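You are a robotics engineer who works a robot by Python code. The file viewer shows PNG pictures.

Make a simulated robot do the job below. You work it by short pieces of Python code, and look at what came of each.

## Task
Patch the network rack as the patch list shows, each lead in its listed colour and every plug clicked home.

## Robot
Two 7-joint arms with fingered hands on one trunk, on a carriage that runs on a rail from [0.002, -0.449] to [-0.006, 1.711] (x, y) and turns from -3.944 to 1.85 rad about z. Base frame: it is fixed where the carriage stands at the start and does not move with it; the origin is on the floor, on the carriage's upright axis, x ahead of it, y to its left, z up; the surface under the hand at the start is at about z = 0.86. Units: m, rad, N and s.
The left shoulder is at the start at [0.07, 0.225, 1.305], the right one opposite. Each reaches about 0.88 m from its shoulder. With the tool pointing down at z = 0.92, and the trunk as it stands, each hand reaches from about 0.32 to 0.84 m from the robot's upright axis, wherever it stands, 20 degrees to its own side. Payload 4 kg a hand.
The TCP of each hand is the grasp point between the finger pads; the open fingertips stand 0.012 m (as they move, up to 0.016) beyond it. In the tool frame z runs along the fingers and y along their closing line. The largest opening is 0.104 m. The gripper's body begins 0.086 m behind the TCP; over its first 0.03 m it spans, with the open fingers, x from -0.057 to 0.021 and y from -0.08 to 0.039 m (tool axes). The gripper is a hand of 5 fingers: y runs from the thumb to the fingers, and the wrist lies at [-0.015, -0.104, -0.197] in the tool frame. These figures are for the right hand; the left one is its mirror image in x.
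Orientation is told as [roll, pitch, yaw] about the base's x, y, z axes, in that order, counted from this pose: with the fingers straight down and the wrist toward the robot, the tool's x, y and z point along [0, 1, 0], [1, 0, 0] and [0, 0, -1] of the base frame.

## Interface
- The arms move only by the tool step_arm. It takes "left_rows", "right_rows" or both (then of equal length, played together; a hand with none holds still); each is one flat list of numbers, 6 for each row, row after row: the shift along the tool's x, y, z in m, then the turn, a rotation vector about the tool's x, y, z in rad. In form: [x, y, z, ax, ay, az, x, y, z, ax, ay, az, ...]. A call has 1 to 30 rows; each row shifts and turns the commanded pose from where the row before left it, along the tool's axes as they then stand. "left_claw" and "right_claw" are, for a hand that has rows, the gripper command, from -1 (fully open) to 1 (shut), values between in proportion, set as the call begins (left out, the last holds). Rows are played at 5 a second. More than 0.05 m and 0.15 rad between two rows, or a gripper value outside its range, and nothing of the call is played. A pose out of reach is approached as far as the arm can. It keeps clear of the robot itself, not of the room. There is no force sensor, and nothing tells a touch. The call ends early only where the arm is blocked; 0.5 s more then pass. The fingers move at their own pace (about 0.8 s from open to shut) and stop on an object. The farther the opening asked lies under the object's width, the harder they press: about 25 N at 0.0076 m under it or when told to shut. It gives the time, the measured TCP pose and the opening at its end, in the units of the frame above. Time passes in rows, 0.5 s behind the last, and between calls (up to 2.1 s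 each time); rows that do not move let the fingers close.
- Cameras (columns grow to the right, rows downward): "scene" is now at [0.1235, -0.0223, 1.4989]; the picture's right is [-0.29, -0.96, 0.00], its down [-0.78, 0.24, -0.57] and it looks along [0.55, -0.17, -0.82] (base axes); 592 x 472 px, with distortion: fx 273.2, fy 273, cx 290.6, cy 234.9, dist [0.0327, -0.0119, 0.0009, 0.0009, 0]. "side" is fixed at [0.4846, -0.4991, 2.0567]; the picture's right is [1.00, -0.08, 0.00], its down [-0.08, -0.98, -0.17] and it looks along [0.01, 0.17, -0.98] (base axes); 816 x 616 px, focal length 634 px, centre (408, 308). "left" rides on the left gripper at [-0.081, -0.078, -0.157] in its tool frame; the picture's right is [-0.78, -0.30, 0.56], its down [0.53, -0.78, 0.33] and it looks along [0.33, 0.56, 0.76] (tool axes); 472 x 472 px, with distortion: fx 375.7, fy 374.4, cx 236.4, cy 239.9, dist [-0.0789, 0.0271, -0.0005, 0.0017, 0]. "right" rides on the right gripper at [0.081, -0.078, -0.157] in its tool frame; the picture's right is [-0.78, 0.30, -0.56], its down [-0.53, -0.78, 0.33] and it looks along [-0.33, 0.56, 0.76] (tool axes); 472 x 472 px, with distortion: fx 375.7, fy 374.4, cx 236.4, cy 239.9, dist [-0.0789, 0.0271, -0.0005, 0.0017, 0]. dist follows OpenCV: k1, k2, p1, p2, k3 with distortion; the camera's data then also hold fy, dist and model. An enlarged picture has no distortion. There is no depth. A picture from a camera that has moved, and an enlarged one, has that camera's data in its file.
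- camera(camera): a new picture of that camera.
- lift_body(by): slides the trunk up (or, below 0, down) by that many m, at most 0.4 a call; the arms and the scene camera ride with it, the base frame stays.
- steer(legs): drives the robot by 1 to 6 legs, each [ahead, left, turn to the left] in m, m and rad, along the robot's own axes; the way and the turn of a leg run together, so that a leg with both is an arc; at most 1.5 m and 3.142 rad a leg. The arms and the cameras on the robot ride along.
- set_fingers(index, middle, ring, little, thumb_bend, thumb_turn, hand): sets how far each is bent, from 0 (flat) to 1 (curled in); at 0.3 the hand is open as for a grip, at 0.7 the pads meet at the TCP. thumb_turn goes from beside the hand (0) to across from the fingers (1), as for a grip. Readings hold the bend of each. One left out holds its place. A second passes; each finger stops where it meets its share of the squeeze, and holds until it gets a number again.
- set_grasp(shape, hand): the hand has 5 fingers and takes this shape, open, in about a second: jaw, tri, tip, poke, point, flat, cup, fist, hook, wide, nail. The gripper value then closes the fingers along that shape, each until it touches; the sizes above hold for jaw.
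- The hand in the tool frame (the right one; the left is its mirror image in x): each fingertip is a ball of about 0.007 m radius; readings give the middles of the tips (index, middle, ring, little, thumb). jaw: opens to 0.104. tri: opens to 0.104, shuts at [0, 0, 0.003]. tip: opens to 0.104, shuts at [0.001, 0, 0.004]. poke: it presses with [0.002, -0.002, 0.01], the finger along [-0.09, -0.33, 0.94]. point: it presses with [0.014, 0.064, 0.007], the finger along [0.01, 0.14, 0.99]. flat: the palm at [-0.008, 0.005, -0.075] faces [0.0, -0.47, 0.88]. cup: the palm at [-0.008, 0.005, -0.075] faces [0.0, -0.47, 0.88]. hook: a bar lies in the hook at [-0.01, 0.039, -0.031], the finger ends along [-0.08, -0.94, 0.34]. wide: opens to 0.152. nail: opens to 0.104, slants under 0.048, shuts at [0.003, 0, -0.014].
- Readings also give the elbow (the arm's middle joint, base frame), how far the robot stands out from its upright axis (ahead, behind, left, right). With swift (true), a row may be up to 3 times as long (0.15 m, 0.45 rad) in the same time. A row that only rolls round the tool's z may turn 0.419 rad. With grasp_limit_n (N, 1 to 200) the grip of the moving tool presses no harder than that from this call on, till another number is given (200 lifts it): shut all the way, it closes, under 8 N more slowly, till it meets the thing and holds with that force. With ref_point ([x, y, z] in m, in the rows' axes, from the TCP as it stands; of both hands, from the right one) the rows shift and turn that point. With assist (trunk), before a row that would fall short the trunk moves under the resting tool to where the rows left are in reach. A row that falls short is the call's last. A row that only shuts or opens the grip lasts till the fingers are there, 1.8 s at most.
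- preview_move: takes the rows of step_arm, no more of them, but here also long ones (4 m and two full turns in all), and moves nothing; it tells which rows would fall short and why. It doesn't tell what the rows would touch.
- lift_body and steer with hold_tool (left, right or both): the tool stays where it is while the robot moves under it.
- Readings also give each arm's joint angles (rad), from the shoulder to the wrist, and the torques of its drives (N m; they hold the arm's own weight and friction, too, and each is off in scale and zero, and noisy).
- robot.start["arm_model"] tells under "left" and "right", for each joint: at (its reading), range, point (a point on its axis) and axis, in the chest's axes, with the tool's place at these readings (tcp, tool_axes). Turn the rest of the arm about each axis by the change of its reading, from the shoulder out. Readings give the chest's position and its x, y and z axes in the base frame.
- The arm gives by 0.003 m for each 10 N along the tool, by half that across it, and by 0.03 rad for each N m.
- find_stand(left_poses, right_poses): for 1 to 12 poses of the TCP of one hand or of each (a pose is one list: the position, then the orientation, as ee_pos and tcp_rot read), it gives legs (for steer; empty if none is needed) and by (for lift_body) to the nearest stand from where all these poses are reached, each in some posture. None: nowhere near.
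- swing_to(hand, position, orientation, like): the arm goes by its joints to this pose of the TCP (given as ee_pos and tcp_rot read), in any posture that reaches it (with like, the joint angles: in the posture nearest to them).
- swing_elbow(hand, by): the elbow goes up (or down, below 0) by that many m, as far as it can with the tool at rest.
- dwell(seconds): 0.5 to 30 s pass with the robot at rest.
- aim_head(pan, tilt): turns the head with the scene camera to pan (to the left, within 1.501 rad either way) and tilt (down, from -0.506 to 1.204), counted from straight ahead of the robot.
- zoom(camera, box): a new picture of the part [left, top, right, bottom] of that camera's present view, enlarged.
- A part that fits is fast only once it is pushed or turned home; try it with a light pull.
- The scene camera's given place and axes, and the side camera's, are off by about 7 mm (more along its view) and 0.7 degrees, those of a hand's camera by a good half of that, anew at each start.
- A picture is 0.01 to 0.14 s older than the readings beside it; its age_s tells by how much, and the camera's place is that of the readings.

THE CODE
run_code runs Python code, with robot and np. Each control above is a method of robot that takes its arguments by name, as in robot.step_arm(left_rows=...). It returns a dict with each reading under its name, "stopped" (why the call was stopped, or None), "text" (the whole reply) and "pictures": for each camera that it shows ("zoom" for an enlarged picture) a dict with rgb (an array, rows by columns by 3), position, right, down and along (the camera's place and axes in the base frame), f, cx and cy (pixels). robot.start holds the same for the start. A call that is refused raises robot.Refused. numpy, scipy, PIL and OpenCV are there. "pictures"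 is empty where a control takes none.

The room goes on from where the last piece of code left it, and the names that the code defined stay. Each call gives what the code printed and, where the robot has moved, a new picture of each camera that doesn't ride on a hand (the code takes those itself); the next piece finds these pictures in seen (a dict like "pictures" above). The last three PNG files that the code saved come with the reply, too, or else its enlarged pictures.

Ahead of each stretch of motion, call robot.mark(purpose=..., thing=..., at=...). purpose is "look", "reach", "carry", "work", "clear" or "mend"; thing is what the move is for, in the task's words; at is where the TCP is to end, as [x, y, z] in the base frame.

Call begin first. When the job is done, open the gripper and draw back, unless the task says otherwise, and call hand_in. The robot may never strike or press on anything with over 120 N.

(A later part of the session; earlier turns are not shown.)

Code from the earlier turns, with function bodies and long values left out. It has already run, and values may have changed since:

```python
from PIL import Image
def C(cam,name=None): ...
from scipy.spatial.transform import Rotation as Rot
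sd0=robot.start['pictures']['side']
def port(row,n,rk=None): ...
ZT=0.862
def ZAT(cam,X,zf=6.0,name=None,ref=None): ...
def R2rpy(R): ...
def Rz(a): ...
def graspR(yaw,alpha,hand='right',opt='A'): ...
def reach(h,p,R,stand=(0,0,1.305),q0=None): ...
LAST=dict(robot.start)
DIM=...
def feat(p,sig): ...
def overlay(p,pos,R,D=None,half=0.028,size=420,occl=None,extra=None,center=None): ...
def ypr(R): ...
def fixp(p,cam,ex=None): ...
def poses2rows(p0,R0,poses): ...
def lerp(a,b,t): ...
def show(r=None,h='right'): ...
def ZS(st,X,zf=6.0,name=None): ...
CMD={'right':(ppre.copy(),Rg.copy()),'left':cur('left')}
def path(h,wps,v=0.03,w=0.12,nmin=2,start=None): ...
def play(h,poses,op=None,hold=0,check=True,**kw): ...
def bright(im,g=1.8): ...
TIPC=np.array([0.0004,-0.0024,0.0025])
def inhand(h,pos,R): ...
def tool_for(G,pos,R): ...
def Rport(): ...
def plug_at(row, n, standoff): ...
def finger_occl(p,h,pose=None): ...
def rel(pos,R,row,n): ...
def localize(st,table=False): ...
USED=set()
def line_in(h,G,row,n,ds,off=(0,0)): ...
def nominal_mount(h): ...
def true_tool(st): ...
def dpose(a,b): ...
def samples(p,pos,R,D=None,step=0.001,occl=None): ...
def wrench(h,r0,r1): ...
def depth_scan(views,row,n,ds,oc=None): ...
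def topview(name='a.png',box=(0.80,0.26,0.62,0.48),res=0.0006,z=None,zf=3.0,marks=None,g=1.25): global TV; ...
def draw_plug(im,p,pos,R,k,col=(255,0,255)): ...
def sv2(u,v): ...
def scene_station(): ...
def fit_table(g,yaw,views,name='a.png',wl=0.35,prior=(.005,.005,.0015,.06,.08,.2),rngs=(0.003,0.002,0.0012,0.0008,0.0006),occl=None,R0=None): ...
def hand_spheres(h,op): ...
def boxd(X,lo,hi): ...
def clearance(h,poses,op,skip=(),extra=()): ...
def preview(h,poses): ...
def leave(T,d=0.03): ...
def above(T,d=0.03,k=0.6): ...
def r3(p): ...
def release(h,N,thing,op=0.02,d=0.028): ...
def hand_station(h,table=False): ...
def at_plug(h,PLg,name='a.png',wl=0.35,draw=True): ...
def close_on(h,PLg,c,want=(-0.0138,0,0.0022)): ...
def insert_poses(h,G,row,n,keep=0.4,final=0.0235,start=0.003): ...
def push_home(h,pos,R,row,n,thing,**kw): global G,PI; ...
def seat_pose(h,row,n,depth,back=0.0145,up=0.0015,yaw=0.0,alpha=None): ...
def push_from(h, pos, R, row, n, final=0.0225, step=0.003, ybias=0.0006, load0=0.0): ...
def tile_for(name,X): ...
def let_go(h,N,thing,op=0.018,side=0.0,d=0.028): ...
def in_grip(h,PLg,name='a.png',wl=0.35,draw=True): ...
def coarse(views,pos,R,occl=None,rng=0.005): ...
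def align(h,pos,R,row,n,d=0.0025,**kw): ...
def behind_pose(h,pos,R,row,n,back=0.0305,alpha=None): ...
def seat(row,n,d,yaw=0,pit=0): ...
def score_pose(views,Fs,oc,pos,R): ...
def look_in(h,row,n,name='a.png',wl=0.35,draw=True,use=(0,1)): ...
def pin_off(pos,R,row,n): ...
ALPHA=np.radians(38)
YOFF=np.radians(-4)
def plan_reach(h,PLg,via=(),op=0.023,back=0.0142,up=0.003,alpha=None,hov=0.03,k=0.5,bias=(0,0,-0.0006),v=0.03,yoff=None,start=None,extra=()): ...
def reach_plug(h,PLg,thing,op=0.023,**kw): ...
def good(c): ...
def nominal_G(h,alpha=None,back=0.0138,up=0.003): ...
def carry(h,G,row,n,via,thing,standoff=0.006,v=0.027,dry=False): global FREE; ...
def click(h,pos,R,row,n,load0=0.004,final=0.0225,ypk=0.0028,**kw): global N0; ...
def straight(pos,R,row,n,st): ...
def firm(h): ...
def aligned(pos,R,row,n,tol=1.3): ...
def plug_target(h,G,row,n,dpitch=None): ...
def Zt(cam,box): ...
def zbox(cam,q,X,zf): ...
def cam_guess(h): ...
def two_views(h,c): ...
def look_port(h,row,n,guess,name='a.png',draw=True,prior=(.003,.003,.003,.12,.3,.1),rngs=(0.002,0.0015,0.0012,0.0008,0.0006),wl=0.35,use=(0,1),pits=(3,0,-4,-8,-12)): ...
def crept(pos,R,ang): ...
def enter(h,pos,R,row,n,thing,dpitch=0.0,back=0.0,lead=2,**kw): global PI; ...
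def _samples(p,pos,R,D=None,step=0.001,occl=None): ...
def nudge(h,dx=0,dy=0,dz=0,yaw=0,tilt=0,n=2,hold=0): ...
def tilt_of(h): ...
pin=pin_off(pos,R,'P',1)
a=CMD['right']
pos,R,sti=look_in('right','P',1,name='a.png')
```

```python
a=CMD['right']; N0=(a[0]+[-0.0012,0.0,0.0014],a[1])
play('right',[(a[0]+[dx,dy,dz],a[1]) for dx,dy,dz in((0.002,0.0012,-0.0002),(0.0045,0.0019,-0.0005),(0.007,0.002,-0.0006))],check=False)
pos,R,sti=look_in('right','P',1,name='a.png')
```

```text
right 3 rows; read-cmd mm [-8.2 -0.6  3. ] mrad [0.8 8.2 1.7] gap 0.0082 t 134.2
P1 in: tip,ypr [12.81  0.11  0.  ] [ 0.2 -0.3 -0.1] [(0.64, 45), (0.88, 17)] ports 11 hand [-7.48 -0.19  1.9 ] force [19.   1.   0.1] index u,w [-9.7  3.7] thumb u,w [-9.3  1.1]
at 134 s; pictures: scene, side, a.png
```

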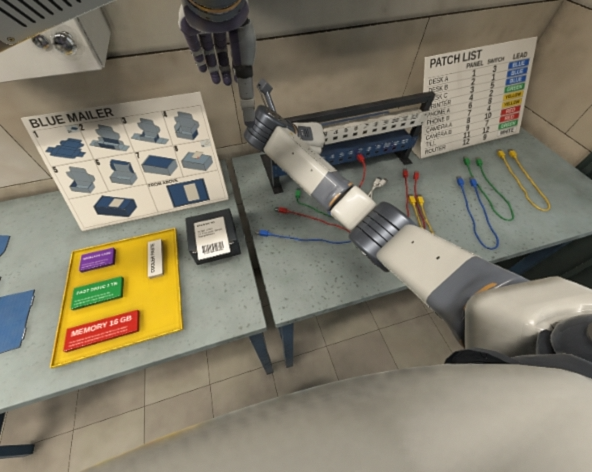

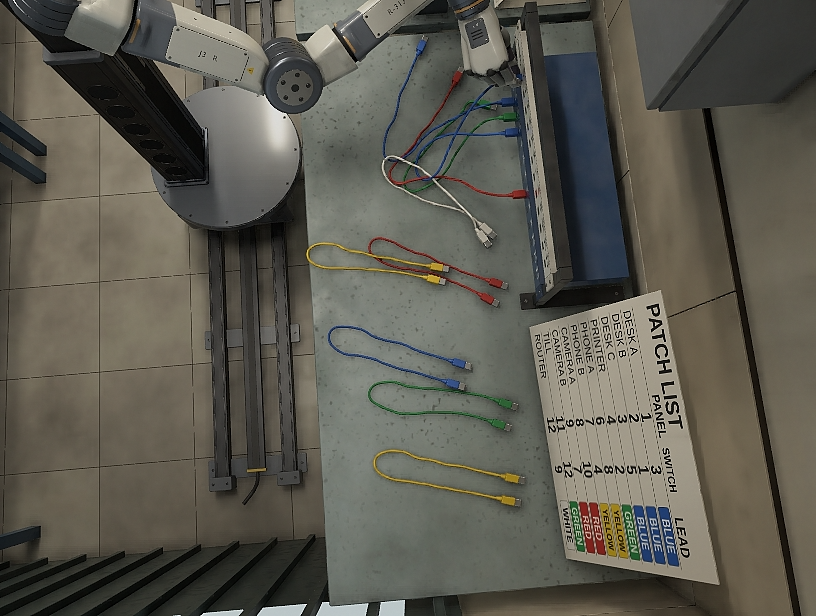

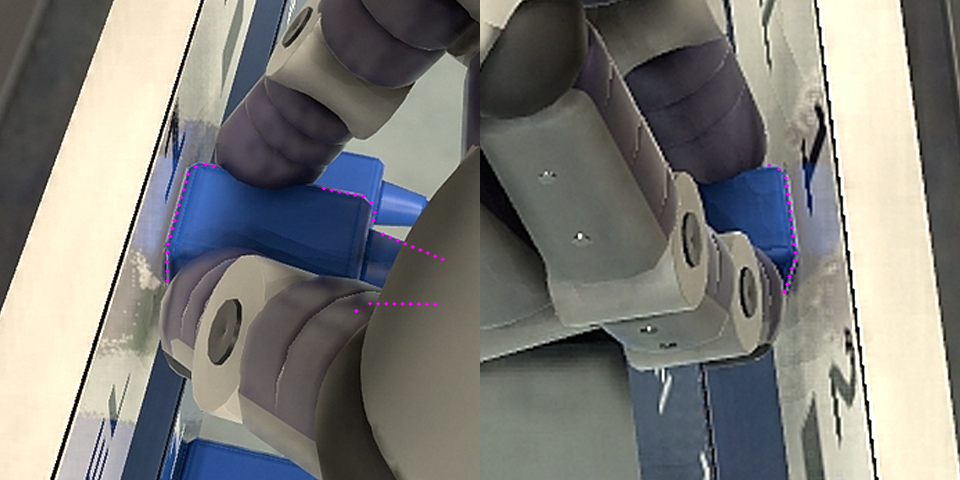

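```python
USED.add(('P',1))
_=topview('a.png',box=(0.72,0.02,0.35,0.31),res=0.00035,zf=5)
for zc_ in (1.305,):
  for x,dy in((0.60,-0.45),(0.60,-0.55),(0.60,-0.62),(0.66,-0.48),(0.66,-0.55),(0.66,-0.62)):
    o=[]
    for yaw in(-30,-45,-60,-75,-90):
        q,e,m,P=reach('right',[x,dy,0.872],graspR(np.radians(yaw),np.radians(38)),(0,0,zc_),np.array([0.6,0.2,-0.2,1.0,-0.5,-1.4,2.3])); o.append(f"{e*1e3:4.0f}/{m:.2f}/{q[5]:.2f}")
    print(x,dy,' '.join(o))
```

```text
0.6 -0.45    0/0.36/-1.33    0/0.32/-1.46    0/0.32/-1.58   45/0.02/-1.65  107/0.12/-1.87
0.6 -0.55    0/0.48/-1.17    0/0.46/-1.31    0/0.39/-1.45   37/0.18/-1.65  111/0.15/-1.81
0.6 -0.62    0/0.59/-1.05    0/0.60/-1.20    3/0.09/-1.31   60/0.23/-1.60  118/0.15/-1.77
0.66 -0.48    0/0.45/-1.24    0/0.45/-1.38   35/0.24/-1.58   93/0.16/-1.75  175/0.12/-1.89
0.66 -0.55    0/0.55/-1.13    0/0.32/-1.27   49/0.31/-1.51   96/0.16/-1.70  170/0.14/-1.84
0.66 -0.62    0/0.53/-1.00   29/0.42/-1.21   71/0.38/-1.44  117/0.23/-1.63  174/0.14/-1.79
at 134 s; pictures: a.png
```

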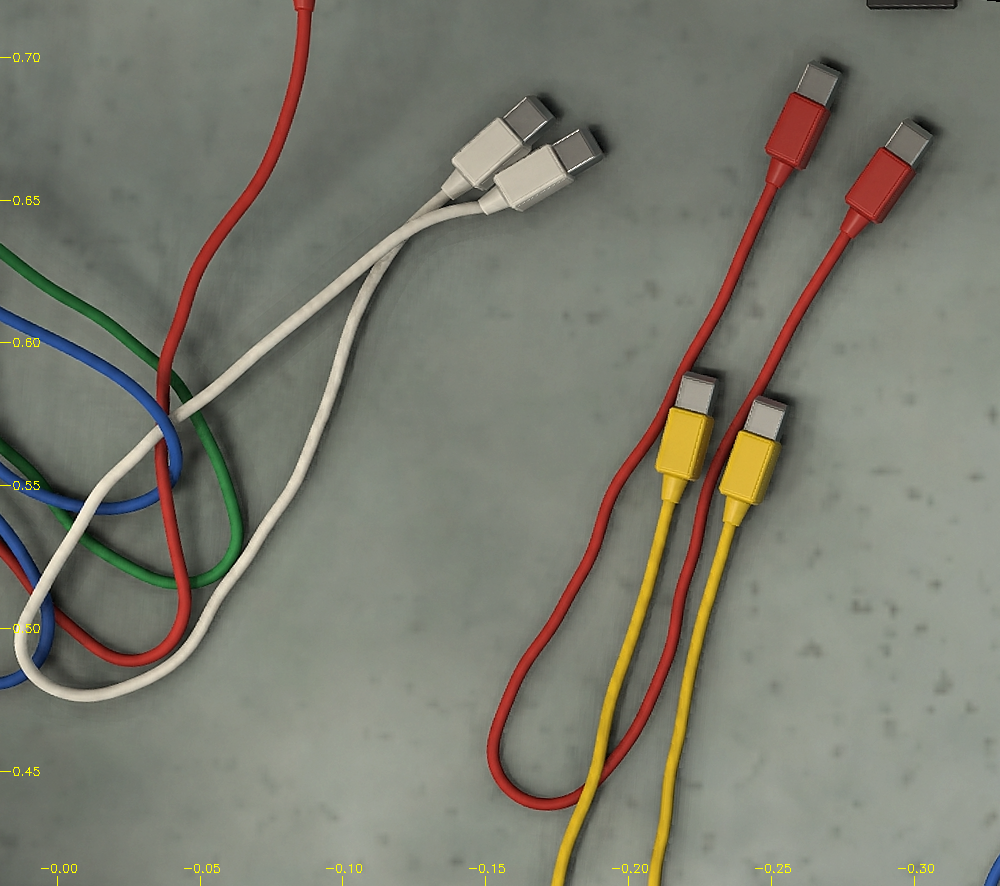

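```python
scs=scene_station()
gl=TV(511,128); gr=TV(561,160)
c=(gl+gr)/2+[-0.008,0.008,0]; vw=[ZAT('side',c,ref=sd0),ZS(scs,c)]
WL=fit_table(gl,-0.77,vw,name='a.png',wl=1.0,rngs=(0.002,0.0012,0.0008,0.0006))
WR=fit_table(gr,-1.03,vw,name='b.png',wl=1.0,rngs=(0.002,0.0012,0.0008,0.0006),prior=(.005,.005,.002,.3,.1,.2))
Image.fromarray(np.hstack([overlay(p,*WL,size=560,half=0.035,center=c,occl=lambda q:True) for p in vw])).save('c.png')
```

```text
plug [ 0.6749 -0.1594  0.8673] h 6.2 ypr [-48.    1.6  -0. ] [(0.82, 111), (0.57, 86)]
plug [ 0.6647 -0.1758  0.8675] h 6.4 ypr [-59.5   0.3   1.6] [(0.83, 109), (0.79, 95)]
at 134 s; pictures: a.png, b.png, c.png
```

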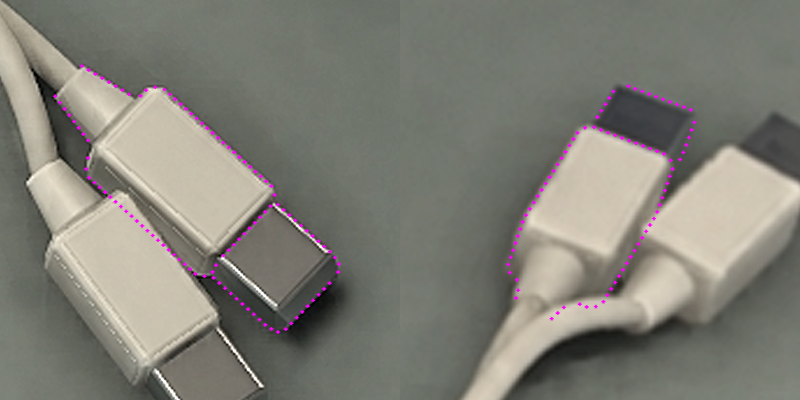

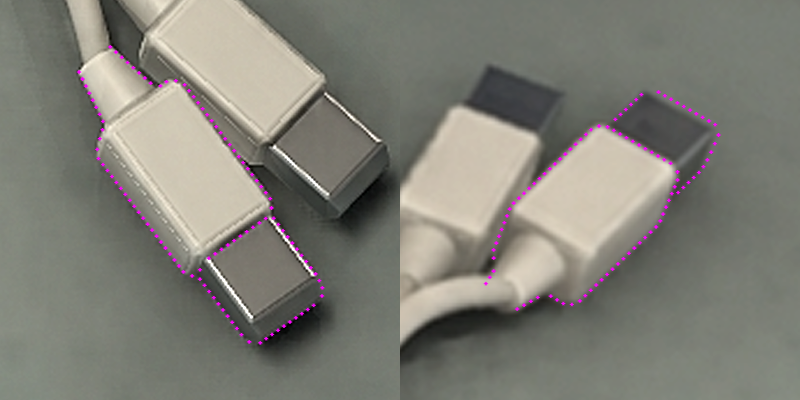

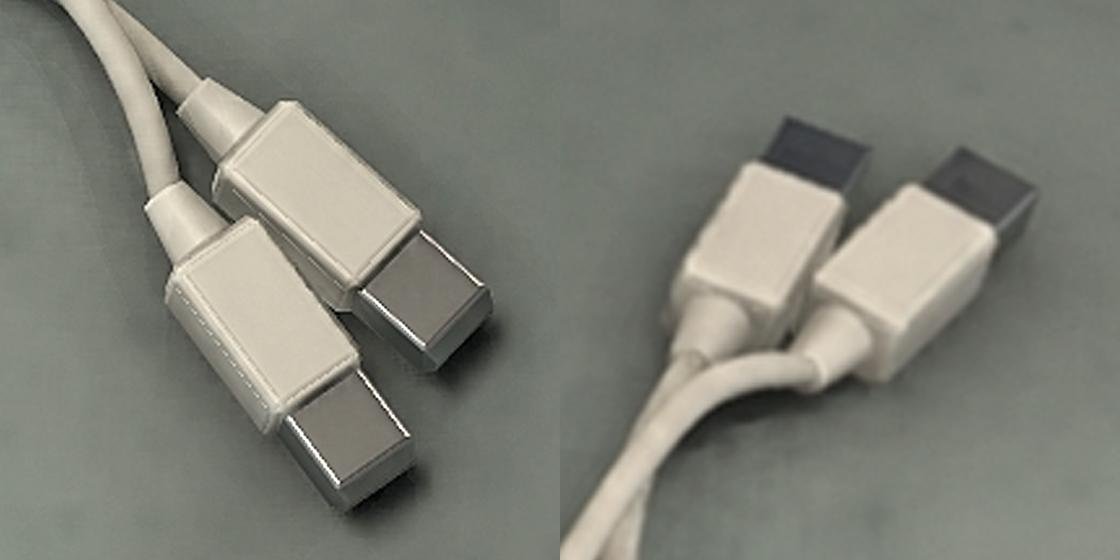

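```python
AL=np.radians(42); Rh=graspR(np.radians(-51),AL)
def thumb_at(X,Rh,op,h='right'):
    t=np.array([0.0003,-(op/2+0.0095),0.0025]); return np.array(X)-Rh@t,Rh
zt=ZT+0.0098
sweep=[thumb_at([x,y,zt],Rh,0.028) for x,y in((0.6885,-0.1815),(0.6865,-0.175),(0.684,-0.168),(0.681,-0.160),(0.6775,-0.153))]
L0=leave(N0); hov=(sweep[0][0]+[-0.004,0.004,0.03],Rh)
ps=path('right',[(np.array([0.665,-0.06,1.03]),lerp(L0,hov,0.35)[1]),(np.array([0.655,-0.185,0.96]),lerp(L0,hov,0.9)[1]),hov,sweep[0]],start=L0)
print(clearance('right',ps+sweep,0.028,extra=[WL,WR])); preview('right',[N0,L0]+ps+sweep[1:])
```

```text
{'plug0': (-10.2, 20, 6), 'table': (1.9, 17, 6), 'plug1': (3.6, 17, 6), 'bar': (6.5, 15, 23), 'panel': (7.9, 16, 23), 'P1': (11.1, 0, 6)}
23 rows: right hand would fall short: row 18, 19 (row 18: the arm is stretched; short by 0.004 m and 0.0 rad; another posture of the arm reaches the last pose; with assist the robot looks for a place from which the rows are in reach)
at 134 s; pictures: scene, side
```

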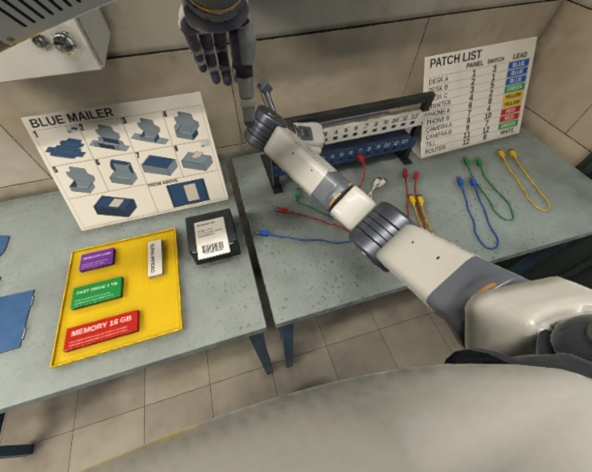

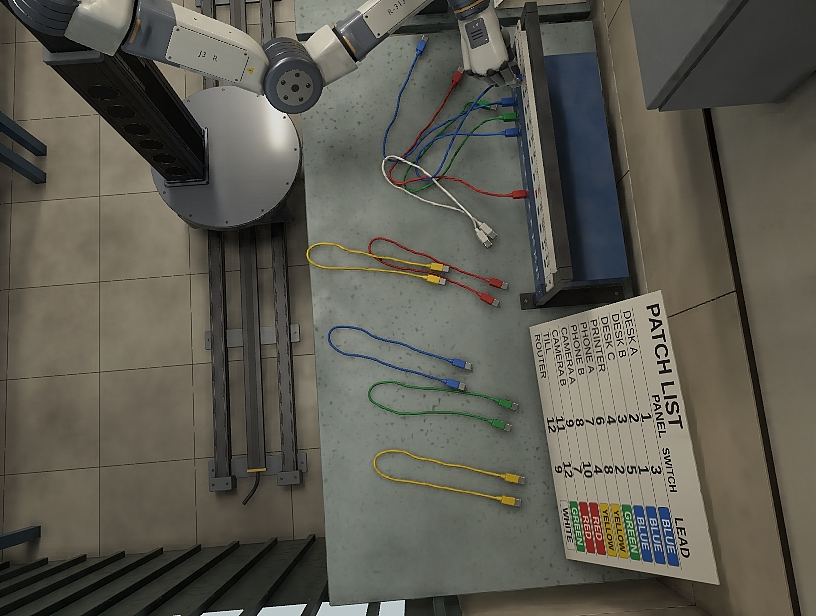

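```python
def Gp(x,y,yaw,al=38,z=0.872): return np.array([x,y,z]),graspR(np.radians(yaw),np.radians(al))
def Pp(row,n,al=36): return port(row,n)+[-0.008,0,0.004],graspR(0,np.radians(al))
T_={'sweep':sweep[0],'whiteR':Gp(0.657,-0.164,-55,42),'P12':Pp('P',12,33),'S12':Pp('S',12),'S8':Pp('S',8),'S5':Pp('S',5),'S4':Pp('S',4),'P6':Pp('P',6,33),'P3':Pp('P',3,33),'greenR':Gp(0.665,-0.495,-25),'blueR':Gp(0.59,-0.42,-25),'yelR':Gp(0.665,-0.635,-15),'redM':Gp(0.657,-0.29,-36),'yelM':Gp(0.56,-0.22,-15)}
sd_=np.array([0.65,0.2,-0.4,1.1,-0.4,-1.4,2.2])
for sy,sz in((0.18,1.305),(0.13,1.305),(0.13,1.26),(0.08,1.26)):
    print(sy,sz,' '.join(f"{k}:{'%.2f'%m if e<1e-3 else 'X%d'%(e*1e3)}" for k,(p,R_) in T_.items() for q,e,m,P in [reach('right',p,R_,(sy,0,sz),sd_)]))
def fs(poses,h='right'):
    r=robot.find_stand(**{h+'_poses':[[float(a) for a in np.r_[p,R2rpy(R_)]] for p,R_ in poses]}); return r['text']
print(fs([T_[k] for k in('sweep','whiteR','P12','S12','S8','S5','S4','greenR','blueR','redM','yelM')]))
```

```text
0.18 1.305 sweep:0.04 whiteR:X25 P12:0.60 S12:0.59 S8:0.44 S5:0.34 S4:0.30 P6:0.36 P3:0.25 greenR:X2 blueR:0.57 yelR:X75 redM:0.43 yelM:0.39
0.13 1.305 sweep:X13 whiteR:X53 P12:0.53 S12:0.53 S8:0.39 S5:0.28 S4:0.24 P6:0.30 P3:0.19 greenR:0.56 blueR:0.49 yelR:X173 redM:0.36 yelM:0.35
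0.13 1.26 sweep:0.22 whiteR:0.11 P12:0.52 S12:0.53 S8:0.38 S5:0.27 S4:0.24 P6:0.28 P3:0.18 greenR:0.69 blueR:0.49 yelR:X36 redM:0.34 yelM:0.34
0.08 1.26 sweep:0.10 whiteR:X27 P12:0.44 S12:0.47 S8:0.32 S5:0.21 S4:0.17 P6:0.23 P3:0.12 greenR:0.59 blueR:0.43 yelR:0.38 redM:0.28 yelM:0.29
legs: [[0.0011, -0.2301, 0.0], [0.0, 0.0, 0.524]]
by: -0.1
at 134 s; pictures: scene, side
```

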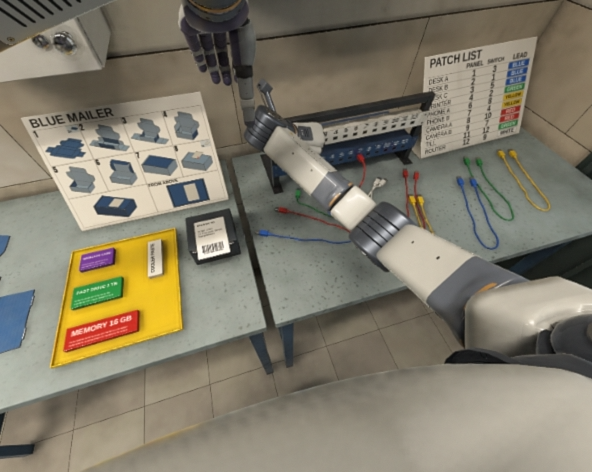

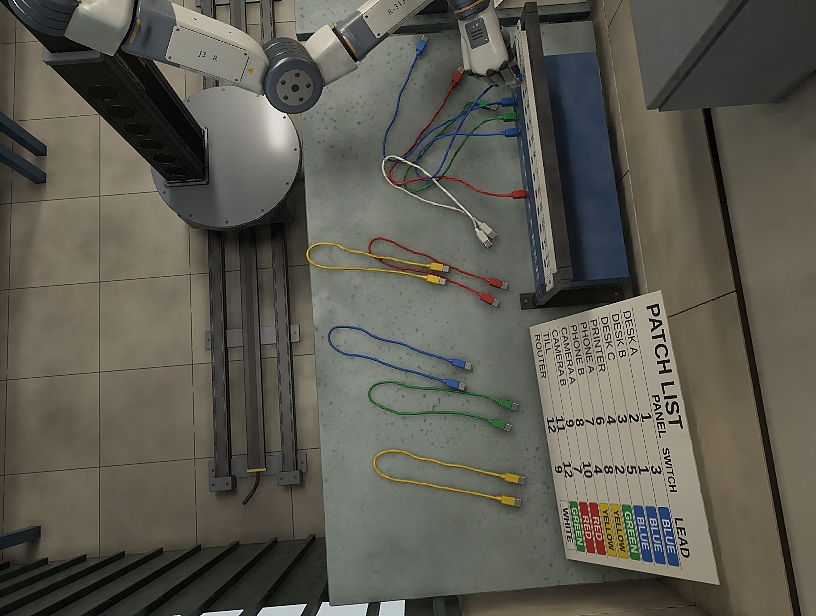

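```python
sweep=[thumb_at([x,y,zt],graspR(np.radians(yw),AL),0.028) for x,y,yw in((0.6885,-0.1815,-43),(0.6865,-0.175,-45),(0.684,-0.168,-47),(0.681,-0.160,-49),(0.6775,-0.153,-51))]
L0=leave(N0); hov=(sweep[0][0]+[-0.004,0.004,0.03],sweep[0][1])
def mk(start): return path('right',[(np.array([0.665,-0.06,1.03]),lerp(start,hov,0.35)[1]),(np.array([0.655,-0.185,0.96]),lerp(start,hov,0.9)[1]),hov,sweep[0]],start=start)
ps=mk(L0); print(clearance('right',ps+sweep,0.028,extra=[WL,WR]))
t=robot.preview_move(right_rows=poses2rows(*CMD['right'],[N0,L0]+ps+sweep[1:]))['text']; print(t.split('\n')[0])
if t.startswith('every'):
    let_go('right',N0,'blue plug in panel port 1',op=0.024)
    robot.mark(purpose='reach',thing='plug of the white lead, parting it from the other one',at=r3(sweep[-1][0]))
    play('right',mk(CMD['right'])+sweep,op=0.028); show()
    st=hand_station('right'); c=np.array([0.665,-0.16,0.868])
    Image.fromarray(np.hstack([overlay(p,*WR,size=560,half=0.045,center=c) for p in(ZS(st,c,2.2),ZAT('side',c,ref=sd0))])).save('a.png')
```

```text
{'plug0': (-10.2, 20, 6), 'table': (1.9, 16, 6), 'plug1': (3.7, 17, 6), 'P1': (11.2, 0, 6)}
every row is in reach
right 2 rows; read-cmd mm [0.2 2.2 1.2] mrad [2.1 0.1 4.5] gap 0.0082 t 134.8
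right 4 rows; read-cmd mm [ 0.2 -0.7  1.6] mrad [-1.9  0.5  3.5] gap 0.0257 t 136.3
right 22 rows; read-cmd mm [1.1 0.2 1.1] mrad [ 0.2 -5.  -0.1] gap 0.0287 t 141.1
t 141.1 pos [0.6591, -0.1661, 0.8737] rot [0.736, 0.004, -2.461] gap 0.0287 q [0.949, 0.194, -0.377, 0.332, -0.499, -1.456, 2.861] elbow [0.3526, 0.0381, 1.1268] chest [-0.0009, 0.326, 1.3064]
  tips [0.0004, 0.0214, 0.004] [0.0007, -0.0221, 0.0031] bend [0.59, 0.93, 0.95, 0.96, 0.59, 1.0] tau [18.72, 2.25, -0.35, 5.13, -1.03, -0.18, -0.13]
at 141 s; pictures: scene, side, a.png
```

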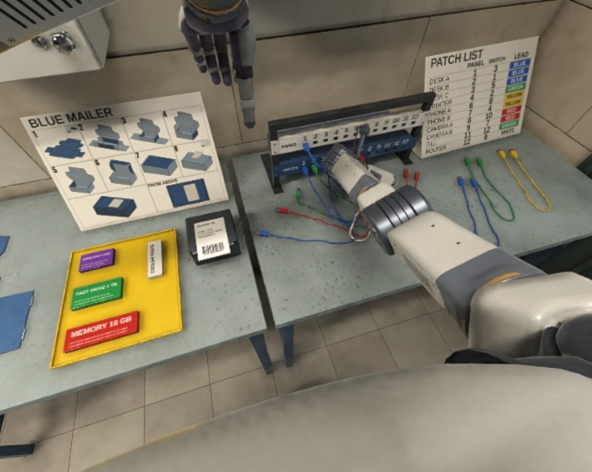

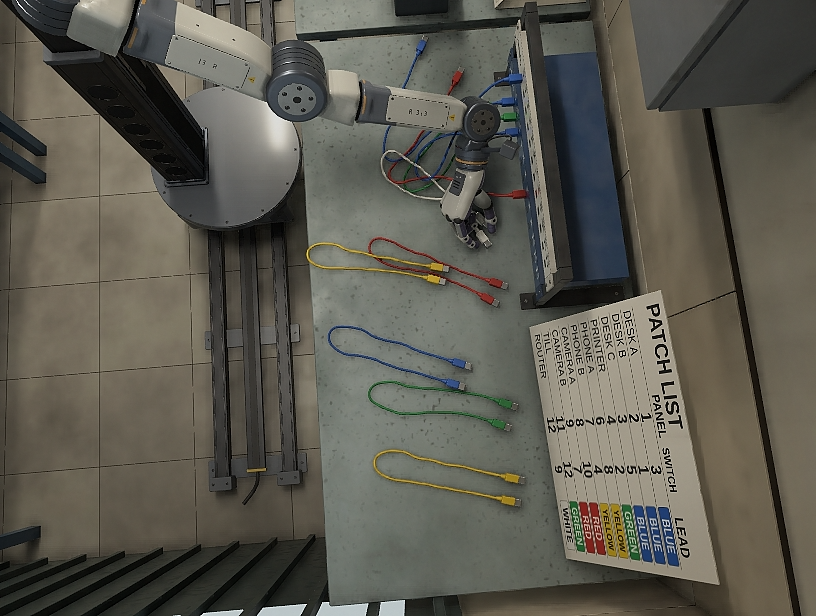

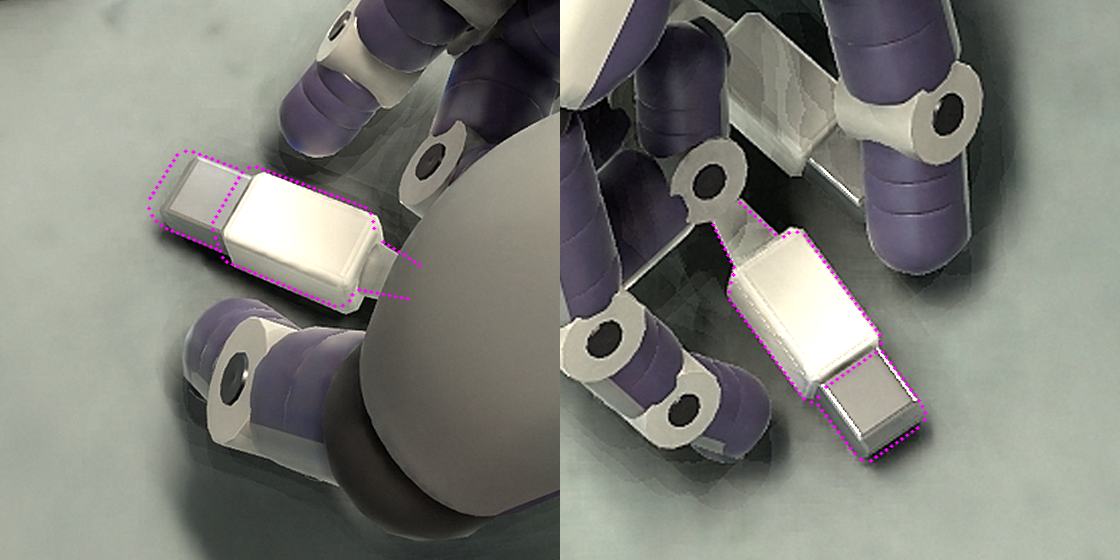

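```python
import inspect, time
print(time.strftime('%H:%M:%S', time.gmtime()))
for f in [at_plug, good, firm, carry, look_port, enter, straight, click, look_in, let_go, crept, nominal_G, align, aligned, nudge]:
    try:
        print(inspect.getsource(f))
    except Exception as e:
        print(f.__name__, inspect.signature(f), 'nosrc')
st=at_plug('right',WR,wl=1.0)
print(st['c'])
```

```text
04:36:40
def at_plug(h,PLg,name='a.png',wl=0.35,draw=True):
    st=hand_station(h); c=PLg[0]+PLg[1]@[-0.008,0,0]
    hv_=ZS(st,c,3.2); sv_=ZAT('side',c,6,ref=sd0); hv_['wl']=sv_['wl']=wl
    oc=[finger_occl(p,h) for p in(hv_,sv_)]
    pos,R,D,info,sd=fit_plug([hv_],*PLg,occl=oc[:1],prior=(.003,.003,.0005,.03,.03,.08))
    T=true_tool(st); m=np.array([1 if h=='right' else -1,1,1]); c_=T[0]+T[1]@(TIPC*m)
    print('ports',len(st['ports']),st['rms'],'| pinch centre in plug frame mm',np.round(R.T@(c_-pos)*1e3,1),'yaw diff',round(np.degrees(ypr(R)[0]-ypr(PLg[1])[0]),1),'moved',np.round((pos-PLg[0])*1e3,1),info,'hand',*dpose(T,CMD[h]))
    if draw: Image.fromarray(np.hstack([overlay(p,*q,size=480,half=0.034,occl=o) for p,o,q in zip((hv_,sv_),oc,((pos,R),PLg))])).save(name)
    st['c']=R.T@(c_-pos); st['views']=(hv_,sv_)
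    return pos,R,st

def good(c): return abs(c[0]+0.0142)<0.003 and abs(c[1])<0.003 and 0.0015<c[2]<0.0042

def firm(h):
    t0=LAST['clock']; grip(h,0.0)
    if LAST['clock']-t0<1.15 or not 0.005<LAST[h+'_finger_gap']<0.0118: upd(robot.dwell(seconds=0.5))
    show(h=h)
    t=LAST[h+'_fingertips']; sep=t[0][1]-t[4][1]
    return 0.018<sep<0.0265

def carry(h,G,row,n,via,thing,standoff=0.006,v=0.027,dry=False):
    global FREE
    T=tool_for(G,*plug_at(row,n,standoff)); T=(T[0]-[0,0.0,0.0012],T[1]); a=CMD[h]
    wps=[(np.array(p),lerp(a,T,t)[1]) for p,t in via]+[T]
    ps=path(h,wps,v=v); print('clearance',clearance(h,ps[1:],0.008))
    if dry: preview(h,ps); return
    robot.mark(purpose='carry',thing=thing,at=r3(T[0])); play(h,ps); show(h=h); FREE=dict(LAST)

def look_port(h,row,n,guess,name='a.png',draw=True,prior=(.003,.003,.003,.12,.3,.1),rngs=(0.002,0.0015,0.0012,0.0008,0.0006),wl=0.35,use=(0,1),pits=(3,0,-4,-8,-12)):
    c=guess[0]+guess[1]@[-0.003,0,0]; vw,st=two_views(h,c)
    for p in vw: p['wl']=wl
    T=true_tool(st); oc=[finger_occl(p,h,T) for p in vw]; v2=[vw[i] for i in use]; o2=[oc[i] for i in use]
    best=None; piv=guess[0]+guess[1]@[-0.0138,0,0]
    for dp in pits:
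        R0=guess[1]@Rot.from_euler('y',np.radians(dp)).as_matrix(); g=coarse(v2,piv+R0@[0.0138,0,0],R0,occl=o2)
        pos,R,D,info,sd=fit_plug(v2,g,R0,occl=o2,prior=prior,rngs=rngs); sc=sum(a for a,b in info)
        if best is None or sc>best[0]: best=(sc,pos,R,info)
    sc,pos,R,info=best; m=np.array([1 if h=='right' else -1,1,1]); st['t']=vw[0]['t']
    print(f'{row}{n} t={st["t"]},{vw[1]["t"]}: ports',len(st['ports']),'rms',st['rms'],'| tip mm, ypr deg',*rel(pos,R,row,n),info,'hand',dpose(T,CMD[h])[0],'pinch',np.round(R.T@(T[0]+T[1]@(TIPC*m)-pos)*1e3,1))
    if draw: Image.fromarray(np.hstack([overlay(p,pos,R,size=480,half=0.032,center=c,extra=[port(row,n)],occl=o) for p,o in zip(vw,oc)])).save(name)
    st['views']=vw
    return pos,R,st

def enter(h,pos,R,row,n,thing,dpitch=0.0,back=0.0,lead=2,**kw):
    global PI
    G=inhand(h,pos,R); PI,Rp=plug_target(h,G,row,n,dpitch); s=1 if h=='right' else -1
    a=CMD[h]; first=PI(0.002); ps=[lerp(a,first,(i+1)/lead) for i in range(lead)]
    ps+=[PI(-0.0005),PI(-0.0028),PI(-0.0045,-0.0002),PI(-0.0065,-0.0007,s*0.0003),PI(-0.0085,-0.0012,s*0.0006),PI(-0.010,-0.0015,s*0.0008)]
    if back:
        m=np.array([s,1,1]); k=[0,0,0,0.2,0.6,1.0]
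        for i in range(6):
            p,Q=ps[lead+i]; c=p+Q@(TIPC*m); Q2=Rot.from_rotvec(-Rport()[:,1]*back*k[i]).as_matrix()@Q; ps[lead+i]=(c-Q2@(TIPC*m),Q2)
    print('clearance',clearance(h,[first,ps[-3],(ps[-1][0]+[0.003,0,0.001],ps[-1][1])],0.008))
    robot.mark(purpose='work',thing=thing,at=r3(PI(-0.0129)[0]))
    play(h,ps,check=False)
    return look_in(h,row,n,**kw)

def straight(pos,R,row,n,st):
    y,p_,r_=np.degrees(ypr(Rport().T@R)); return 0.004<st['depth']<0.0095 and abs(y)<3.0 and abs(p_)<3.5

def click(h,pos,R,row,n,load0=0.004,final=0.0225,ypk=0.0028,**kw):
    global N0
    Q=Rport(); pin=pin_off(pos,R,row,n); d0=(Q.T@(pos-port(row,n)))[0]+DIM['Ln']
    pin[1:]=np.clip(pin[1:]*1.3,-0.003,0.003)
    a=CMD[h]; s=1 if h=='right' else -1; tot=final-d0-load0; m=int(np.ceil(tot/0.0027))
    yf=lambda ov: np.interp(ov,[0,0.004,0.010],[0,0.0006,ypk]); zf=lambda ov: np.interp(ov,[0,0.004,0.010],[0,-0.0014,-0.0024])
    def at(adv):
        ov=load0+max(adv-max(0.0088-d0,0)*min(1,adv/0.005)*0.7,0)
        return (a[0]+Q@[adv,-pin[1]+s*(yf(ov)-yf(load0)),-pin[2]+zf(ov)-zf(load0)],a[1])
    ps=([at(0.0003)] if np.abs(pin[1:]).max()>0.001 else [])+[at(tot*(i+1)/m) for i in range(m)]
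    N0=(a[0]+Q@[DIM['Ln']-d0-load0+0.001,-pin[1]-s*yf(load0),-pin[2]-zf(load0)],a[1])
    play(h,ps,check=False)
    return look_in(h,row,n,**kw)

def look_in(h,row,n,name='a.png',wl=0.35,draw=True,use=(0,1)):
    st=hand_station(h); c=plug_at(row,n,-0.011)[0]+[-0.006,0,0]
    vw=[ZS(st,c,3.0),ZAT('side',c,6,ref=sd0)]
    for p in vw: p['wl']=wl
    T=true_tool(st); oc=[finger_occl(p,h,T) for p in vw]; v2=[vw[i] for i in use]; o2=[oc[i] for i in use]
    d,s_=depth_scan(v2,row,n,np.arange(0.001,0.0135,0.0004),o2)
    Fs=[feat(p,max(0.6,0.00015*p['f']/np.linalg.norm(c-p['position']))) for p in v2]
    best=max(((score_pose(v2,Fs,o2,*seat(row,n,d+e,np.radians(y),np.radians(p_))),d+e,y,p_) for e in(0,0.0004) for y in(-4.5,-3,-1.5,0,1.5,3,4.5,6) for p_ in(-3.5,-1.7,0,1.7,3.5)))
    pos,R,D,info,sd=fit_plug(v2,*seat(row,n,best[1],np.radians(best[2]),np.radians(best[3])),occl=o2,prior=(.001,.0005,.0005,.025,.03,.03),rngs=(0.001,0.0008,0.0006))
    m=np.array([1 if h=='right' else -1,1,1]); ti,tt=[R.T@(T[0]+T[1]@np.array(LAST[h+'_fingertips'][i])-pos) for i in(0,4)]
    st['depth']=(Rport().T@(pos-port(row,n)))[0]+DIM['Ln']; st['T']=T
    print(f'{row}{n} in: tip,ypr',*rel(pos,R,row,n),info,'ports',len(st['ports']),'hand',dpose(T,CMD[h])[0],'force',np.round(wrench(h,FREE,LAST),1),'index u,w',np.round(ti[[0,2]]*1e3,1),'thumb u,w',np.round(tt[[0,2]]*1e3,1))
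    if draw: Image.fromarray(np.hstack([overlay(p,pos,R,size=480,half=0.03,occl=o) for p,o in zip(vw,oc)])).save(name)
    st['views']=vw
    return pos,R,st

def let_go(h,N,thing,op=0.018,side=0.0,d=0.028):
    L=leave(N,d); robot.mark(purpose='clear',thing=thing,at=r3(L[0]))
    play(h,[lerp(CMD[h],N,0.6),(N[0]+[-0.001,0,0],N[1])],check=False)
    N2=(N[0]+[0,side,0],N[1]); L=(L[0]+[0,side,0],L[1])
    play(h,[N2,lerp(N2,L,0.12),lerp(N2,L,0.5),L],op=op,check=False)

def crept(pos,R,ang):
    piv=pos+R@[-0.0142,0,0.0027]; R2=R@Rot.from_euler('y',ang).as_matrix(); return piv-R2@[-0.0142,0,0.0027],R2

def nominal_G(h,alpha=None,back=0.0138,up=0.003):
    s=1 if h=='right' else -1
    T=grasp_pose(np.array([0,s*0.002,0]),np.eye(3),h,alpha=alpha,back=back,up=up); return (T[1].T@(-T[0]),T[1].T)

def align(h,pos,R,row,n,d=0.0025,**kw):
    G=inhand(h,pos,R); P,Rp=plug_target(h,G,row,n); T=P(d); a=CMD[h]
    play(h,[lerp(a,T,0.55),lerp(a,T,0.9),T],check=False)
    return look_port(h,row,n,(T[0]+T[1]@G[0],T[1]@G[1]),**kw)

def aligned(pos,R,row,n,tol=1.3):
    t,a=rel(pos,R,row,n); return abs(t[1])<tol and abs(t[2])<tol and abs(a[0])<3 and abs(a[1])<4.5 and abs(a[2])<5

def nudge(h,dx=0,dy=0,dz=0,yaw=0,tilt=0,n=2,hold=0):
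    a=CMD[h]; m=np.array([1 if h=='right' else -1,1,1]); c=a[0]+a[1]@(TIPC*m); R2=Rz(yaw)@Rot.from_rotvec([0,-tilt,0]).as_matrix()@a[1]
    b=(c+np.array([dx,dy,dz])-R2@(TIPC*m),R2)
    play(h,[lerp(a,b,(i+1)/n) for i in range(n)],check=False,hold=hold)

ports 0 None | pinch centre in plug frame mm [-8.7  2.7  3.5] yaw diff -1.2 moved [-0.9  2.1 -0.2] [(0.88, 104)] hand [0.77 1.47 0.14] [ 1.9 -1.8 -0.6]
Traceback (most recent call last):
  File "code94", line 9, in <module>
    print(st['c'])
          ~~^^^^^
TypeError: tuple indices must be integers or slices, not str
at 141 s; pictures: a.png
```

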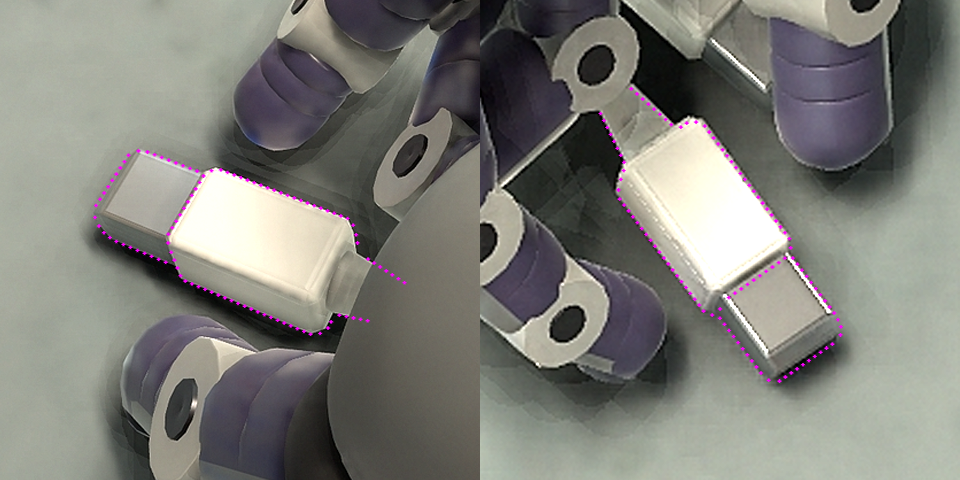

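```python
print(TIPC,DIM,ALPHA,YOFF,USED)
Image.new('RGB',(8,8)).save('n.png')
```

```text
[ 0.0004 -0.0024  0.0025] {'L': 0.0238, 'W': 0.0139, 'H': 0.0119, 'r': 0.0013, 'Ln': 0.0129, 'Wn': 0.0119, 'Hn': 0.008, 'tap': 0.002, 'tw': 0.0003, 'th': 0.001, 'Lb': 0.0098, 'rb0': 0.0046, 'rb1': 0.0027} 0.6632251157578453 -0.06981317007977318 {('S', 3), ('S', 2), ('P', 1), ('S', 1), ('S', 7)}
at 141 s; pictures: n.png
```

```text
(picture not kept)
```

```python
topview('t.png')
```

```text
at 141 s; pictures: t.png
```

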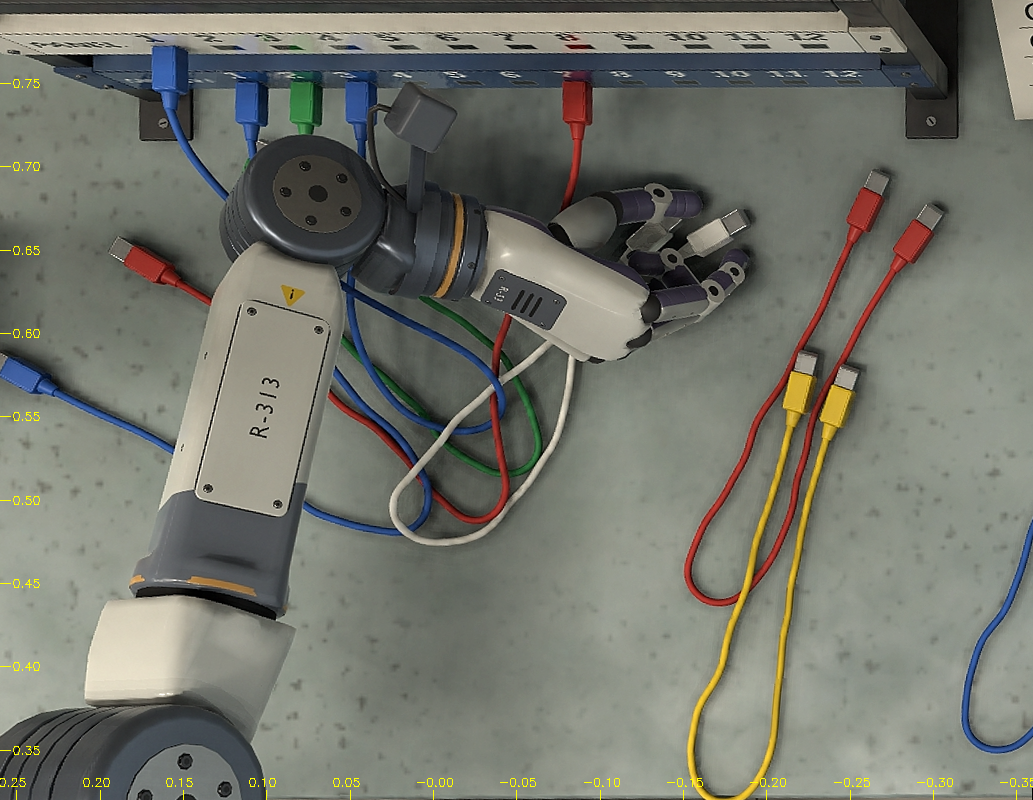

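```python
pos,R,st=at_plug('right',WR,wl=1.0,draw=False)
WR2=(pos,R)
print(pos,np.degrees(ypr(R)))
a=ZAT('side',np.array([0.66,-0.15,0.87]),6,ref=sd0); b=C('right'); c=ZAT('scene',np.array([0.66,-0.15,0.87]),6)
Image.fromarray(bright(a['rgb'],1.3)).save('a.png'); Image.fromarray(bright(c['rgb'],1.3)).save('c.png'); Image.fromarray(b['rgb']).resize((944,944)).save('b.png')
show(h='right')
```

```text
ports 0 None | pinch centre in plug frame mm [-8.7  2.7  3.5] yaw diff -1.1 moved [-0.9  2.1 -0.2] [(0.88, 104)] hand [0.77 1.47 0.14] [ 1.9 -1.8 -0.6]
[ 0.6638 -0.1737  0.8672] [-60.5965   1.7777   1.445 ]
t 141.1 pos [0.6591, -0.1661, 0.8737] rot [0.736, 0.004, -2.461] gap 0.0287 q [0.949, 0.194, -0.377, 0.332, -0.499, -1.456, 2.861] elbow [0.3526, 0.0381, 1.1268] chest [-0.0009, 0.326, 1.3064]
  tips [0.0004, 0.0214, 0.004] [0.0007, -0.0221, 0.0031] bend [0.59, 0.93, 0.95, 0.96, 0.59, 1.0] tau [18.72, 2.25, -0.35, 5.13, -1.03, -0.18, -0.13]
at 141 s; pictures: a.png, c.png, b.png
```

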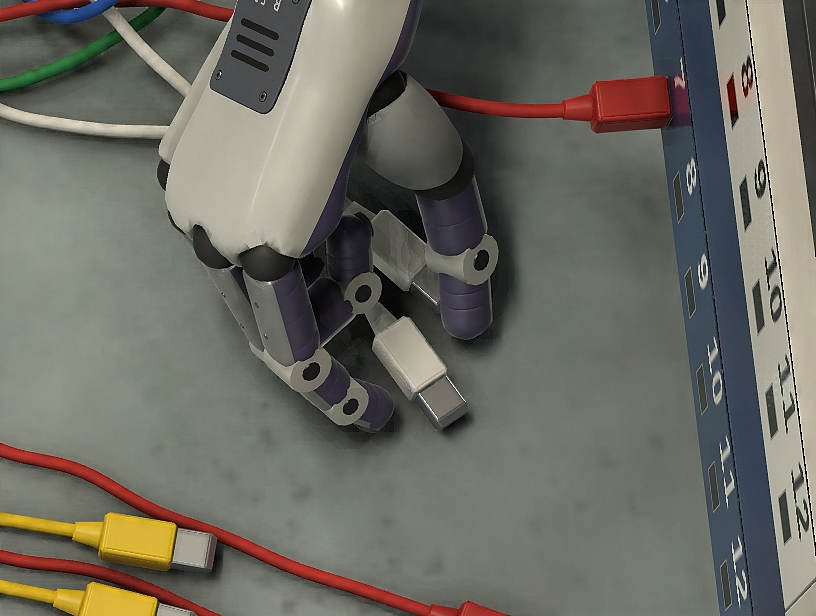

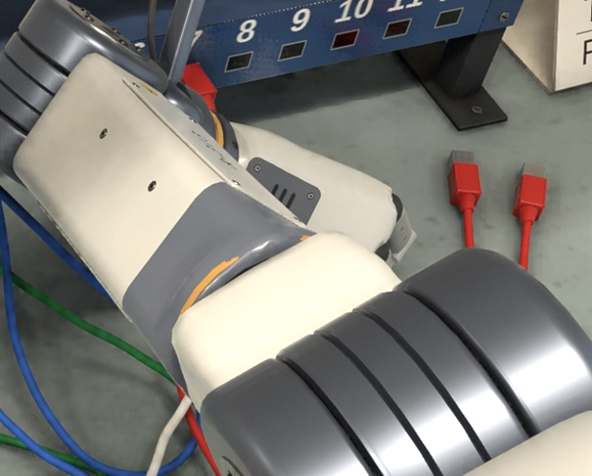

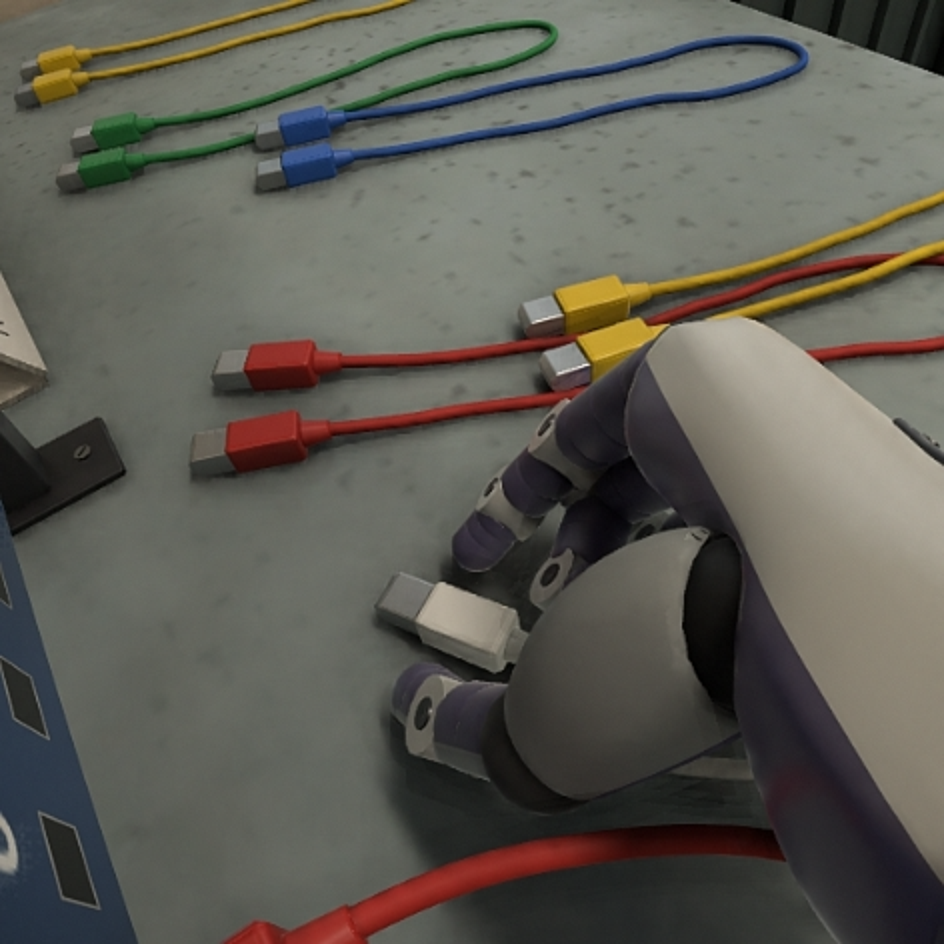

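```python
def crept2(pos,R,ang,piv,ax):
    Q=Rot.from_rotvec(ax*ang).as_matrix(); return piv+Q@(pos-piv),Q@R
def recreep(h,pos,R,st,wl=0.35,lo=-14,hi=3):
    T=true_tool(st); m=np.array([1 if h=='right' else -1,1,1]); piv=T[0]+T[1]@(TIPC*m)
    piv=piv-R[:,1]*((piv-pos)@R[:,1]); ax=R[:,1]
    box=zbox(h,cam_guess(h),pos+R@[-0.003,0,0],3.0)
    t0=time.time(); a=fixp(Zt(h,box),h,st.get('ex')); t1=time.time(); a['wl']=wl
    oc=finger_occl(a,h,T); F=feat(a,max(0.6,0.0002*a['f']/np.linalg.norm(pos-a['position'])))
    g=np.arange(lo,hi,1.0); s=np.array([score_pose([a],[F],[oc],*crept2(pos,R,np.radians(x),piv,ax)) for x in g]); i=int(np.clip(s.argmax(),1,len(g)-2))
    x=g[i]+np.clip(0.5*(s[i-1]-s[i+1])/(s[i-1]-2*s[i]+s[i+1]-1e-9),-1,1)
    print('recreep',round(x,1),'t',a['t'],'score',np.round(s[max(i-3,0):i+4],3),'wall',round(t1-t0,2),round(time.time()-t1,2))
    return np.radians(x),a,piv,ax,oc
x,a,piv,ax,oc=recreep('right',pos,R,st,wl=1.0)
Image.fromarray(overlay(a,*crept2(pos,R,x,piv,ax),occl=oc)).save('a.png')
h='right'
back=WR2[1]@[-0.0065,0,0]; back[2]=0
S=(CMD[h][0]+back,CMD[h][1])
print(np.degrees(AL))
G=nominal_G(h,alpha=AL,back=0.015)
T=tool_for(G,*plug_at('P',12,0.006))
print(T[0],reach(h,*T,stand=(0.324,0,1.305),q0=np.array(LAST['right_joint angles']))[:3])
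carry(h,G,'P',12,[((0.652,-0.172,0.905),0.12),((0.672,-0.235,0.99),0.8)],'white lead',dry=True)
```

```text
recreep 0.0 t None score [0.281 0.282 0.283 0.283 0.283] wall 1.6 0.07
42.0
[ 0.7024 -0.262   1.0193] (array([ 0.6453,  0.4318,  0.1979,  1.1718, -0.2231, -1.0684,  1.514 ]), np.float64(5.173204216196723e-16), np.float64(0.8332269933621106))
clearance {}
11 rows: every row is in reach
at 141 s; pictures: scene, side, a.png
```

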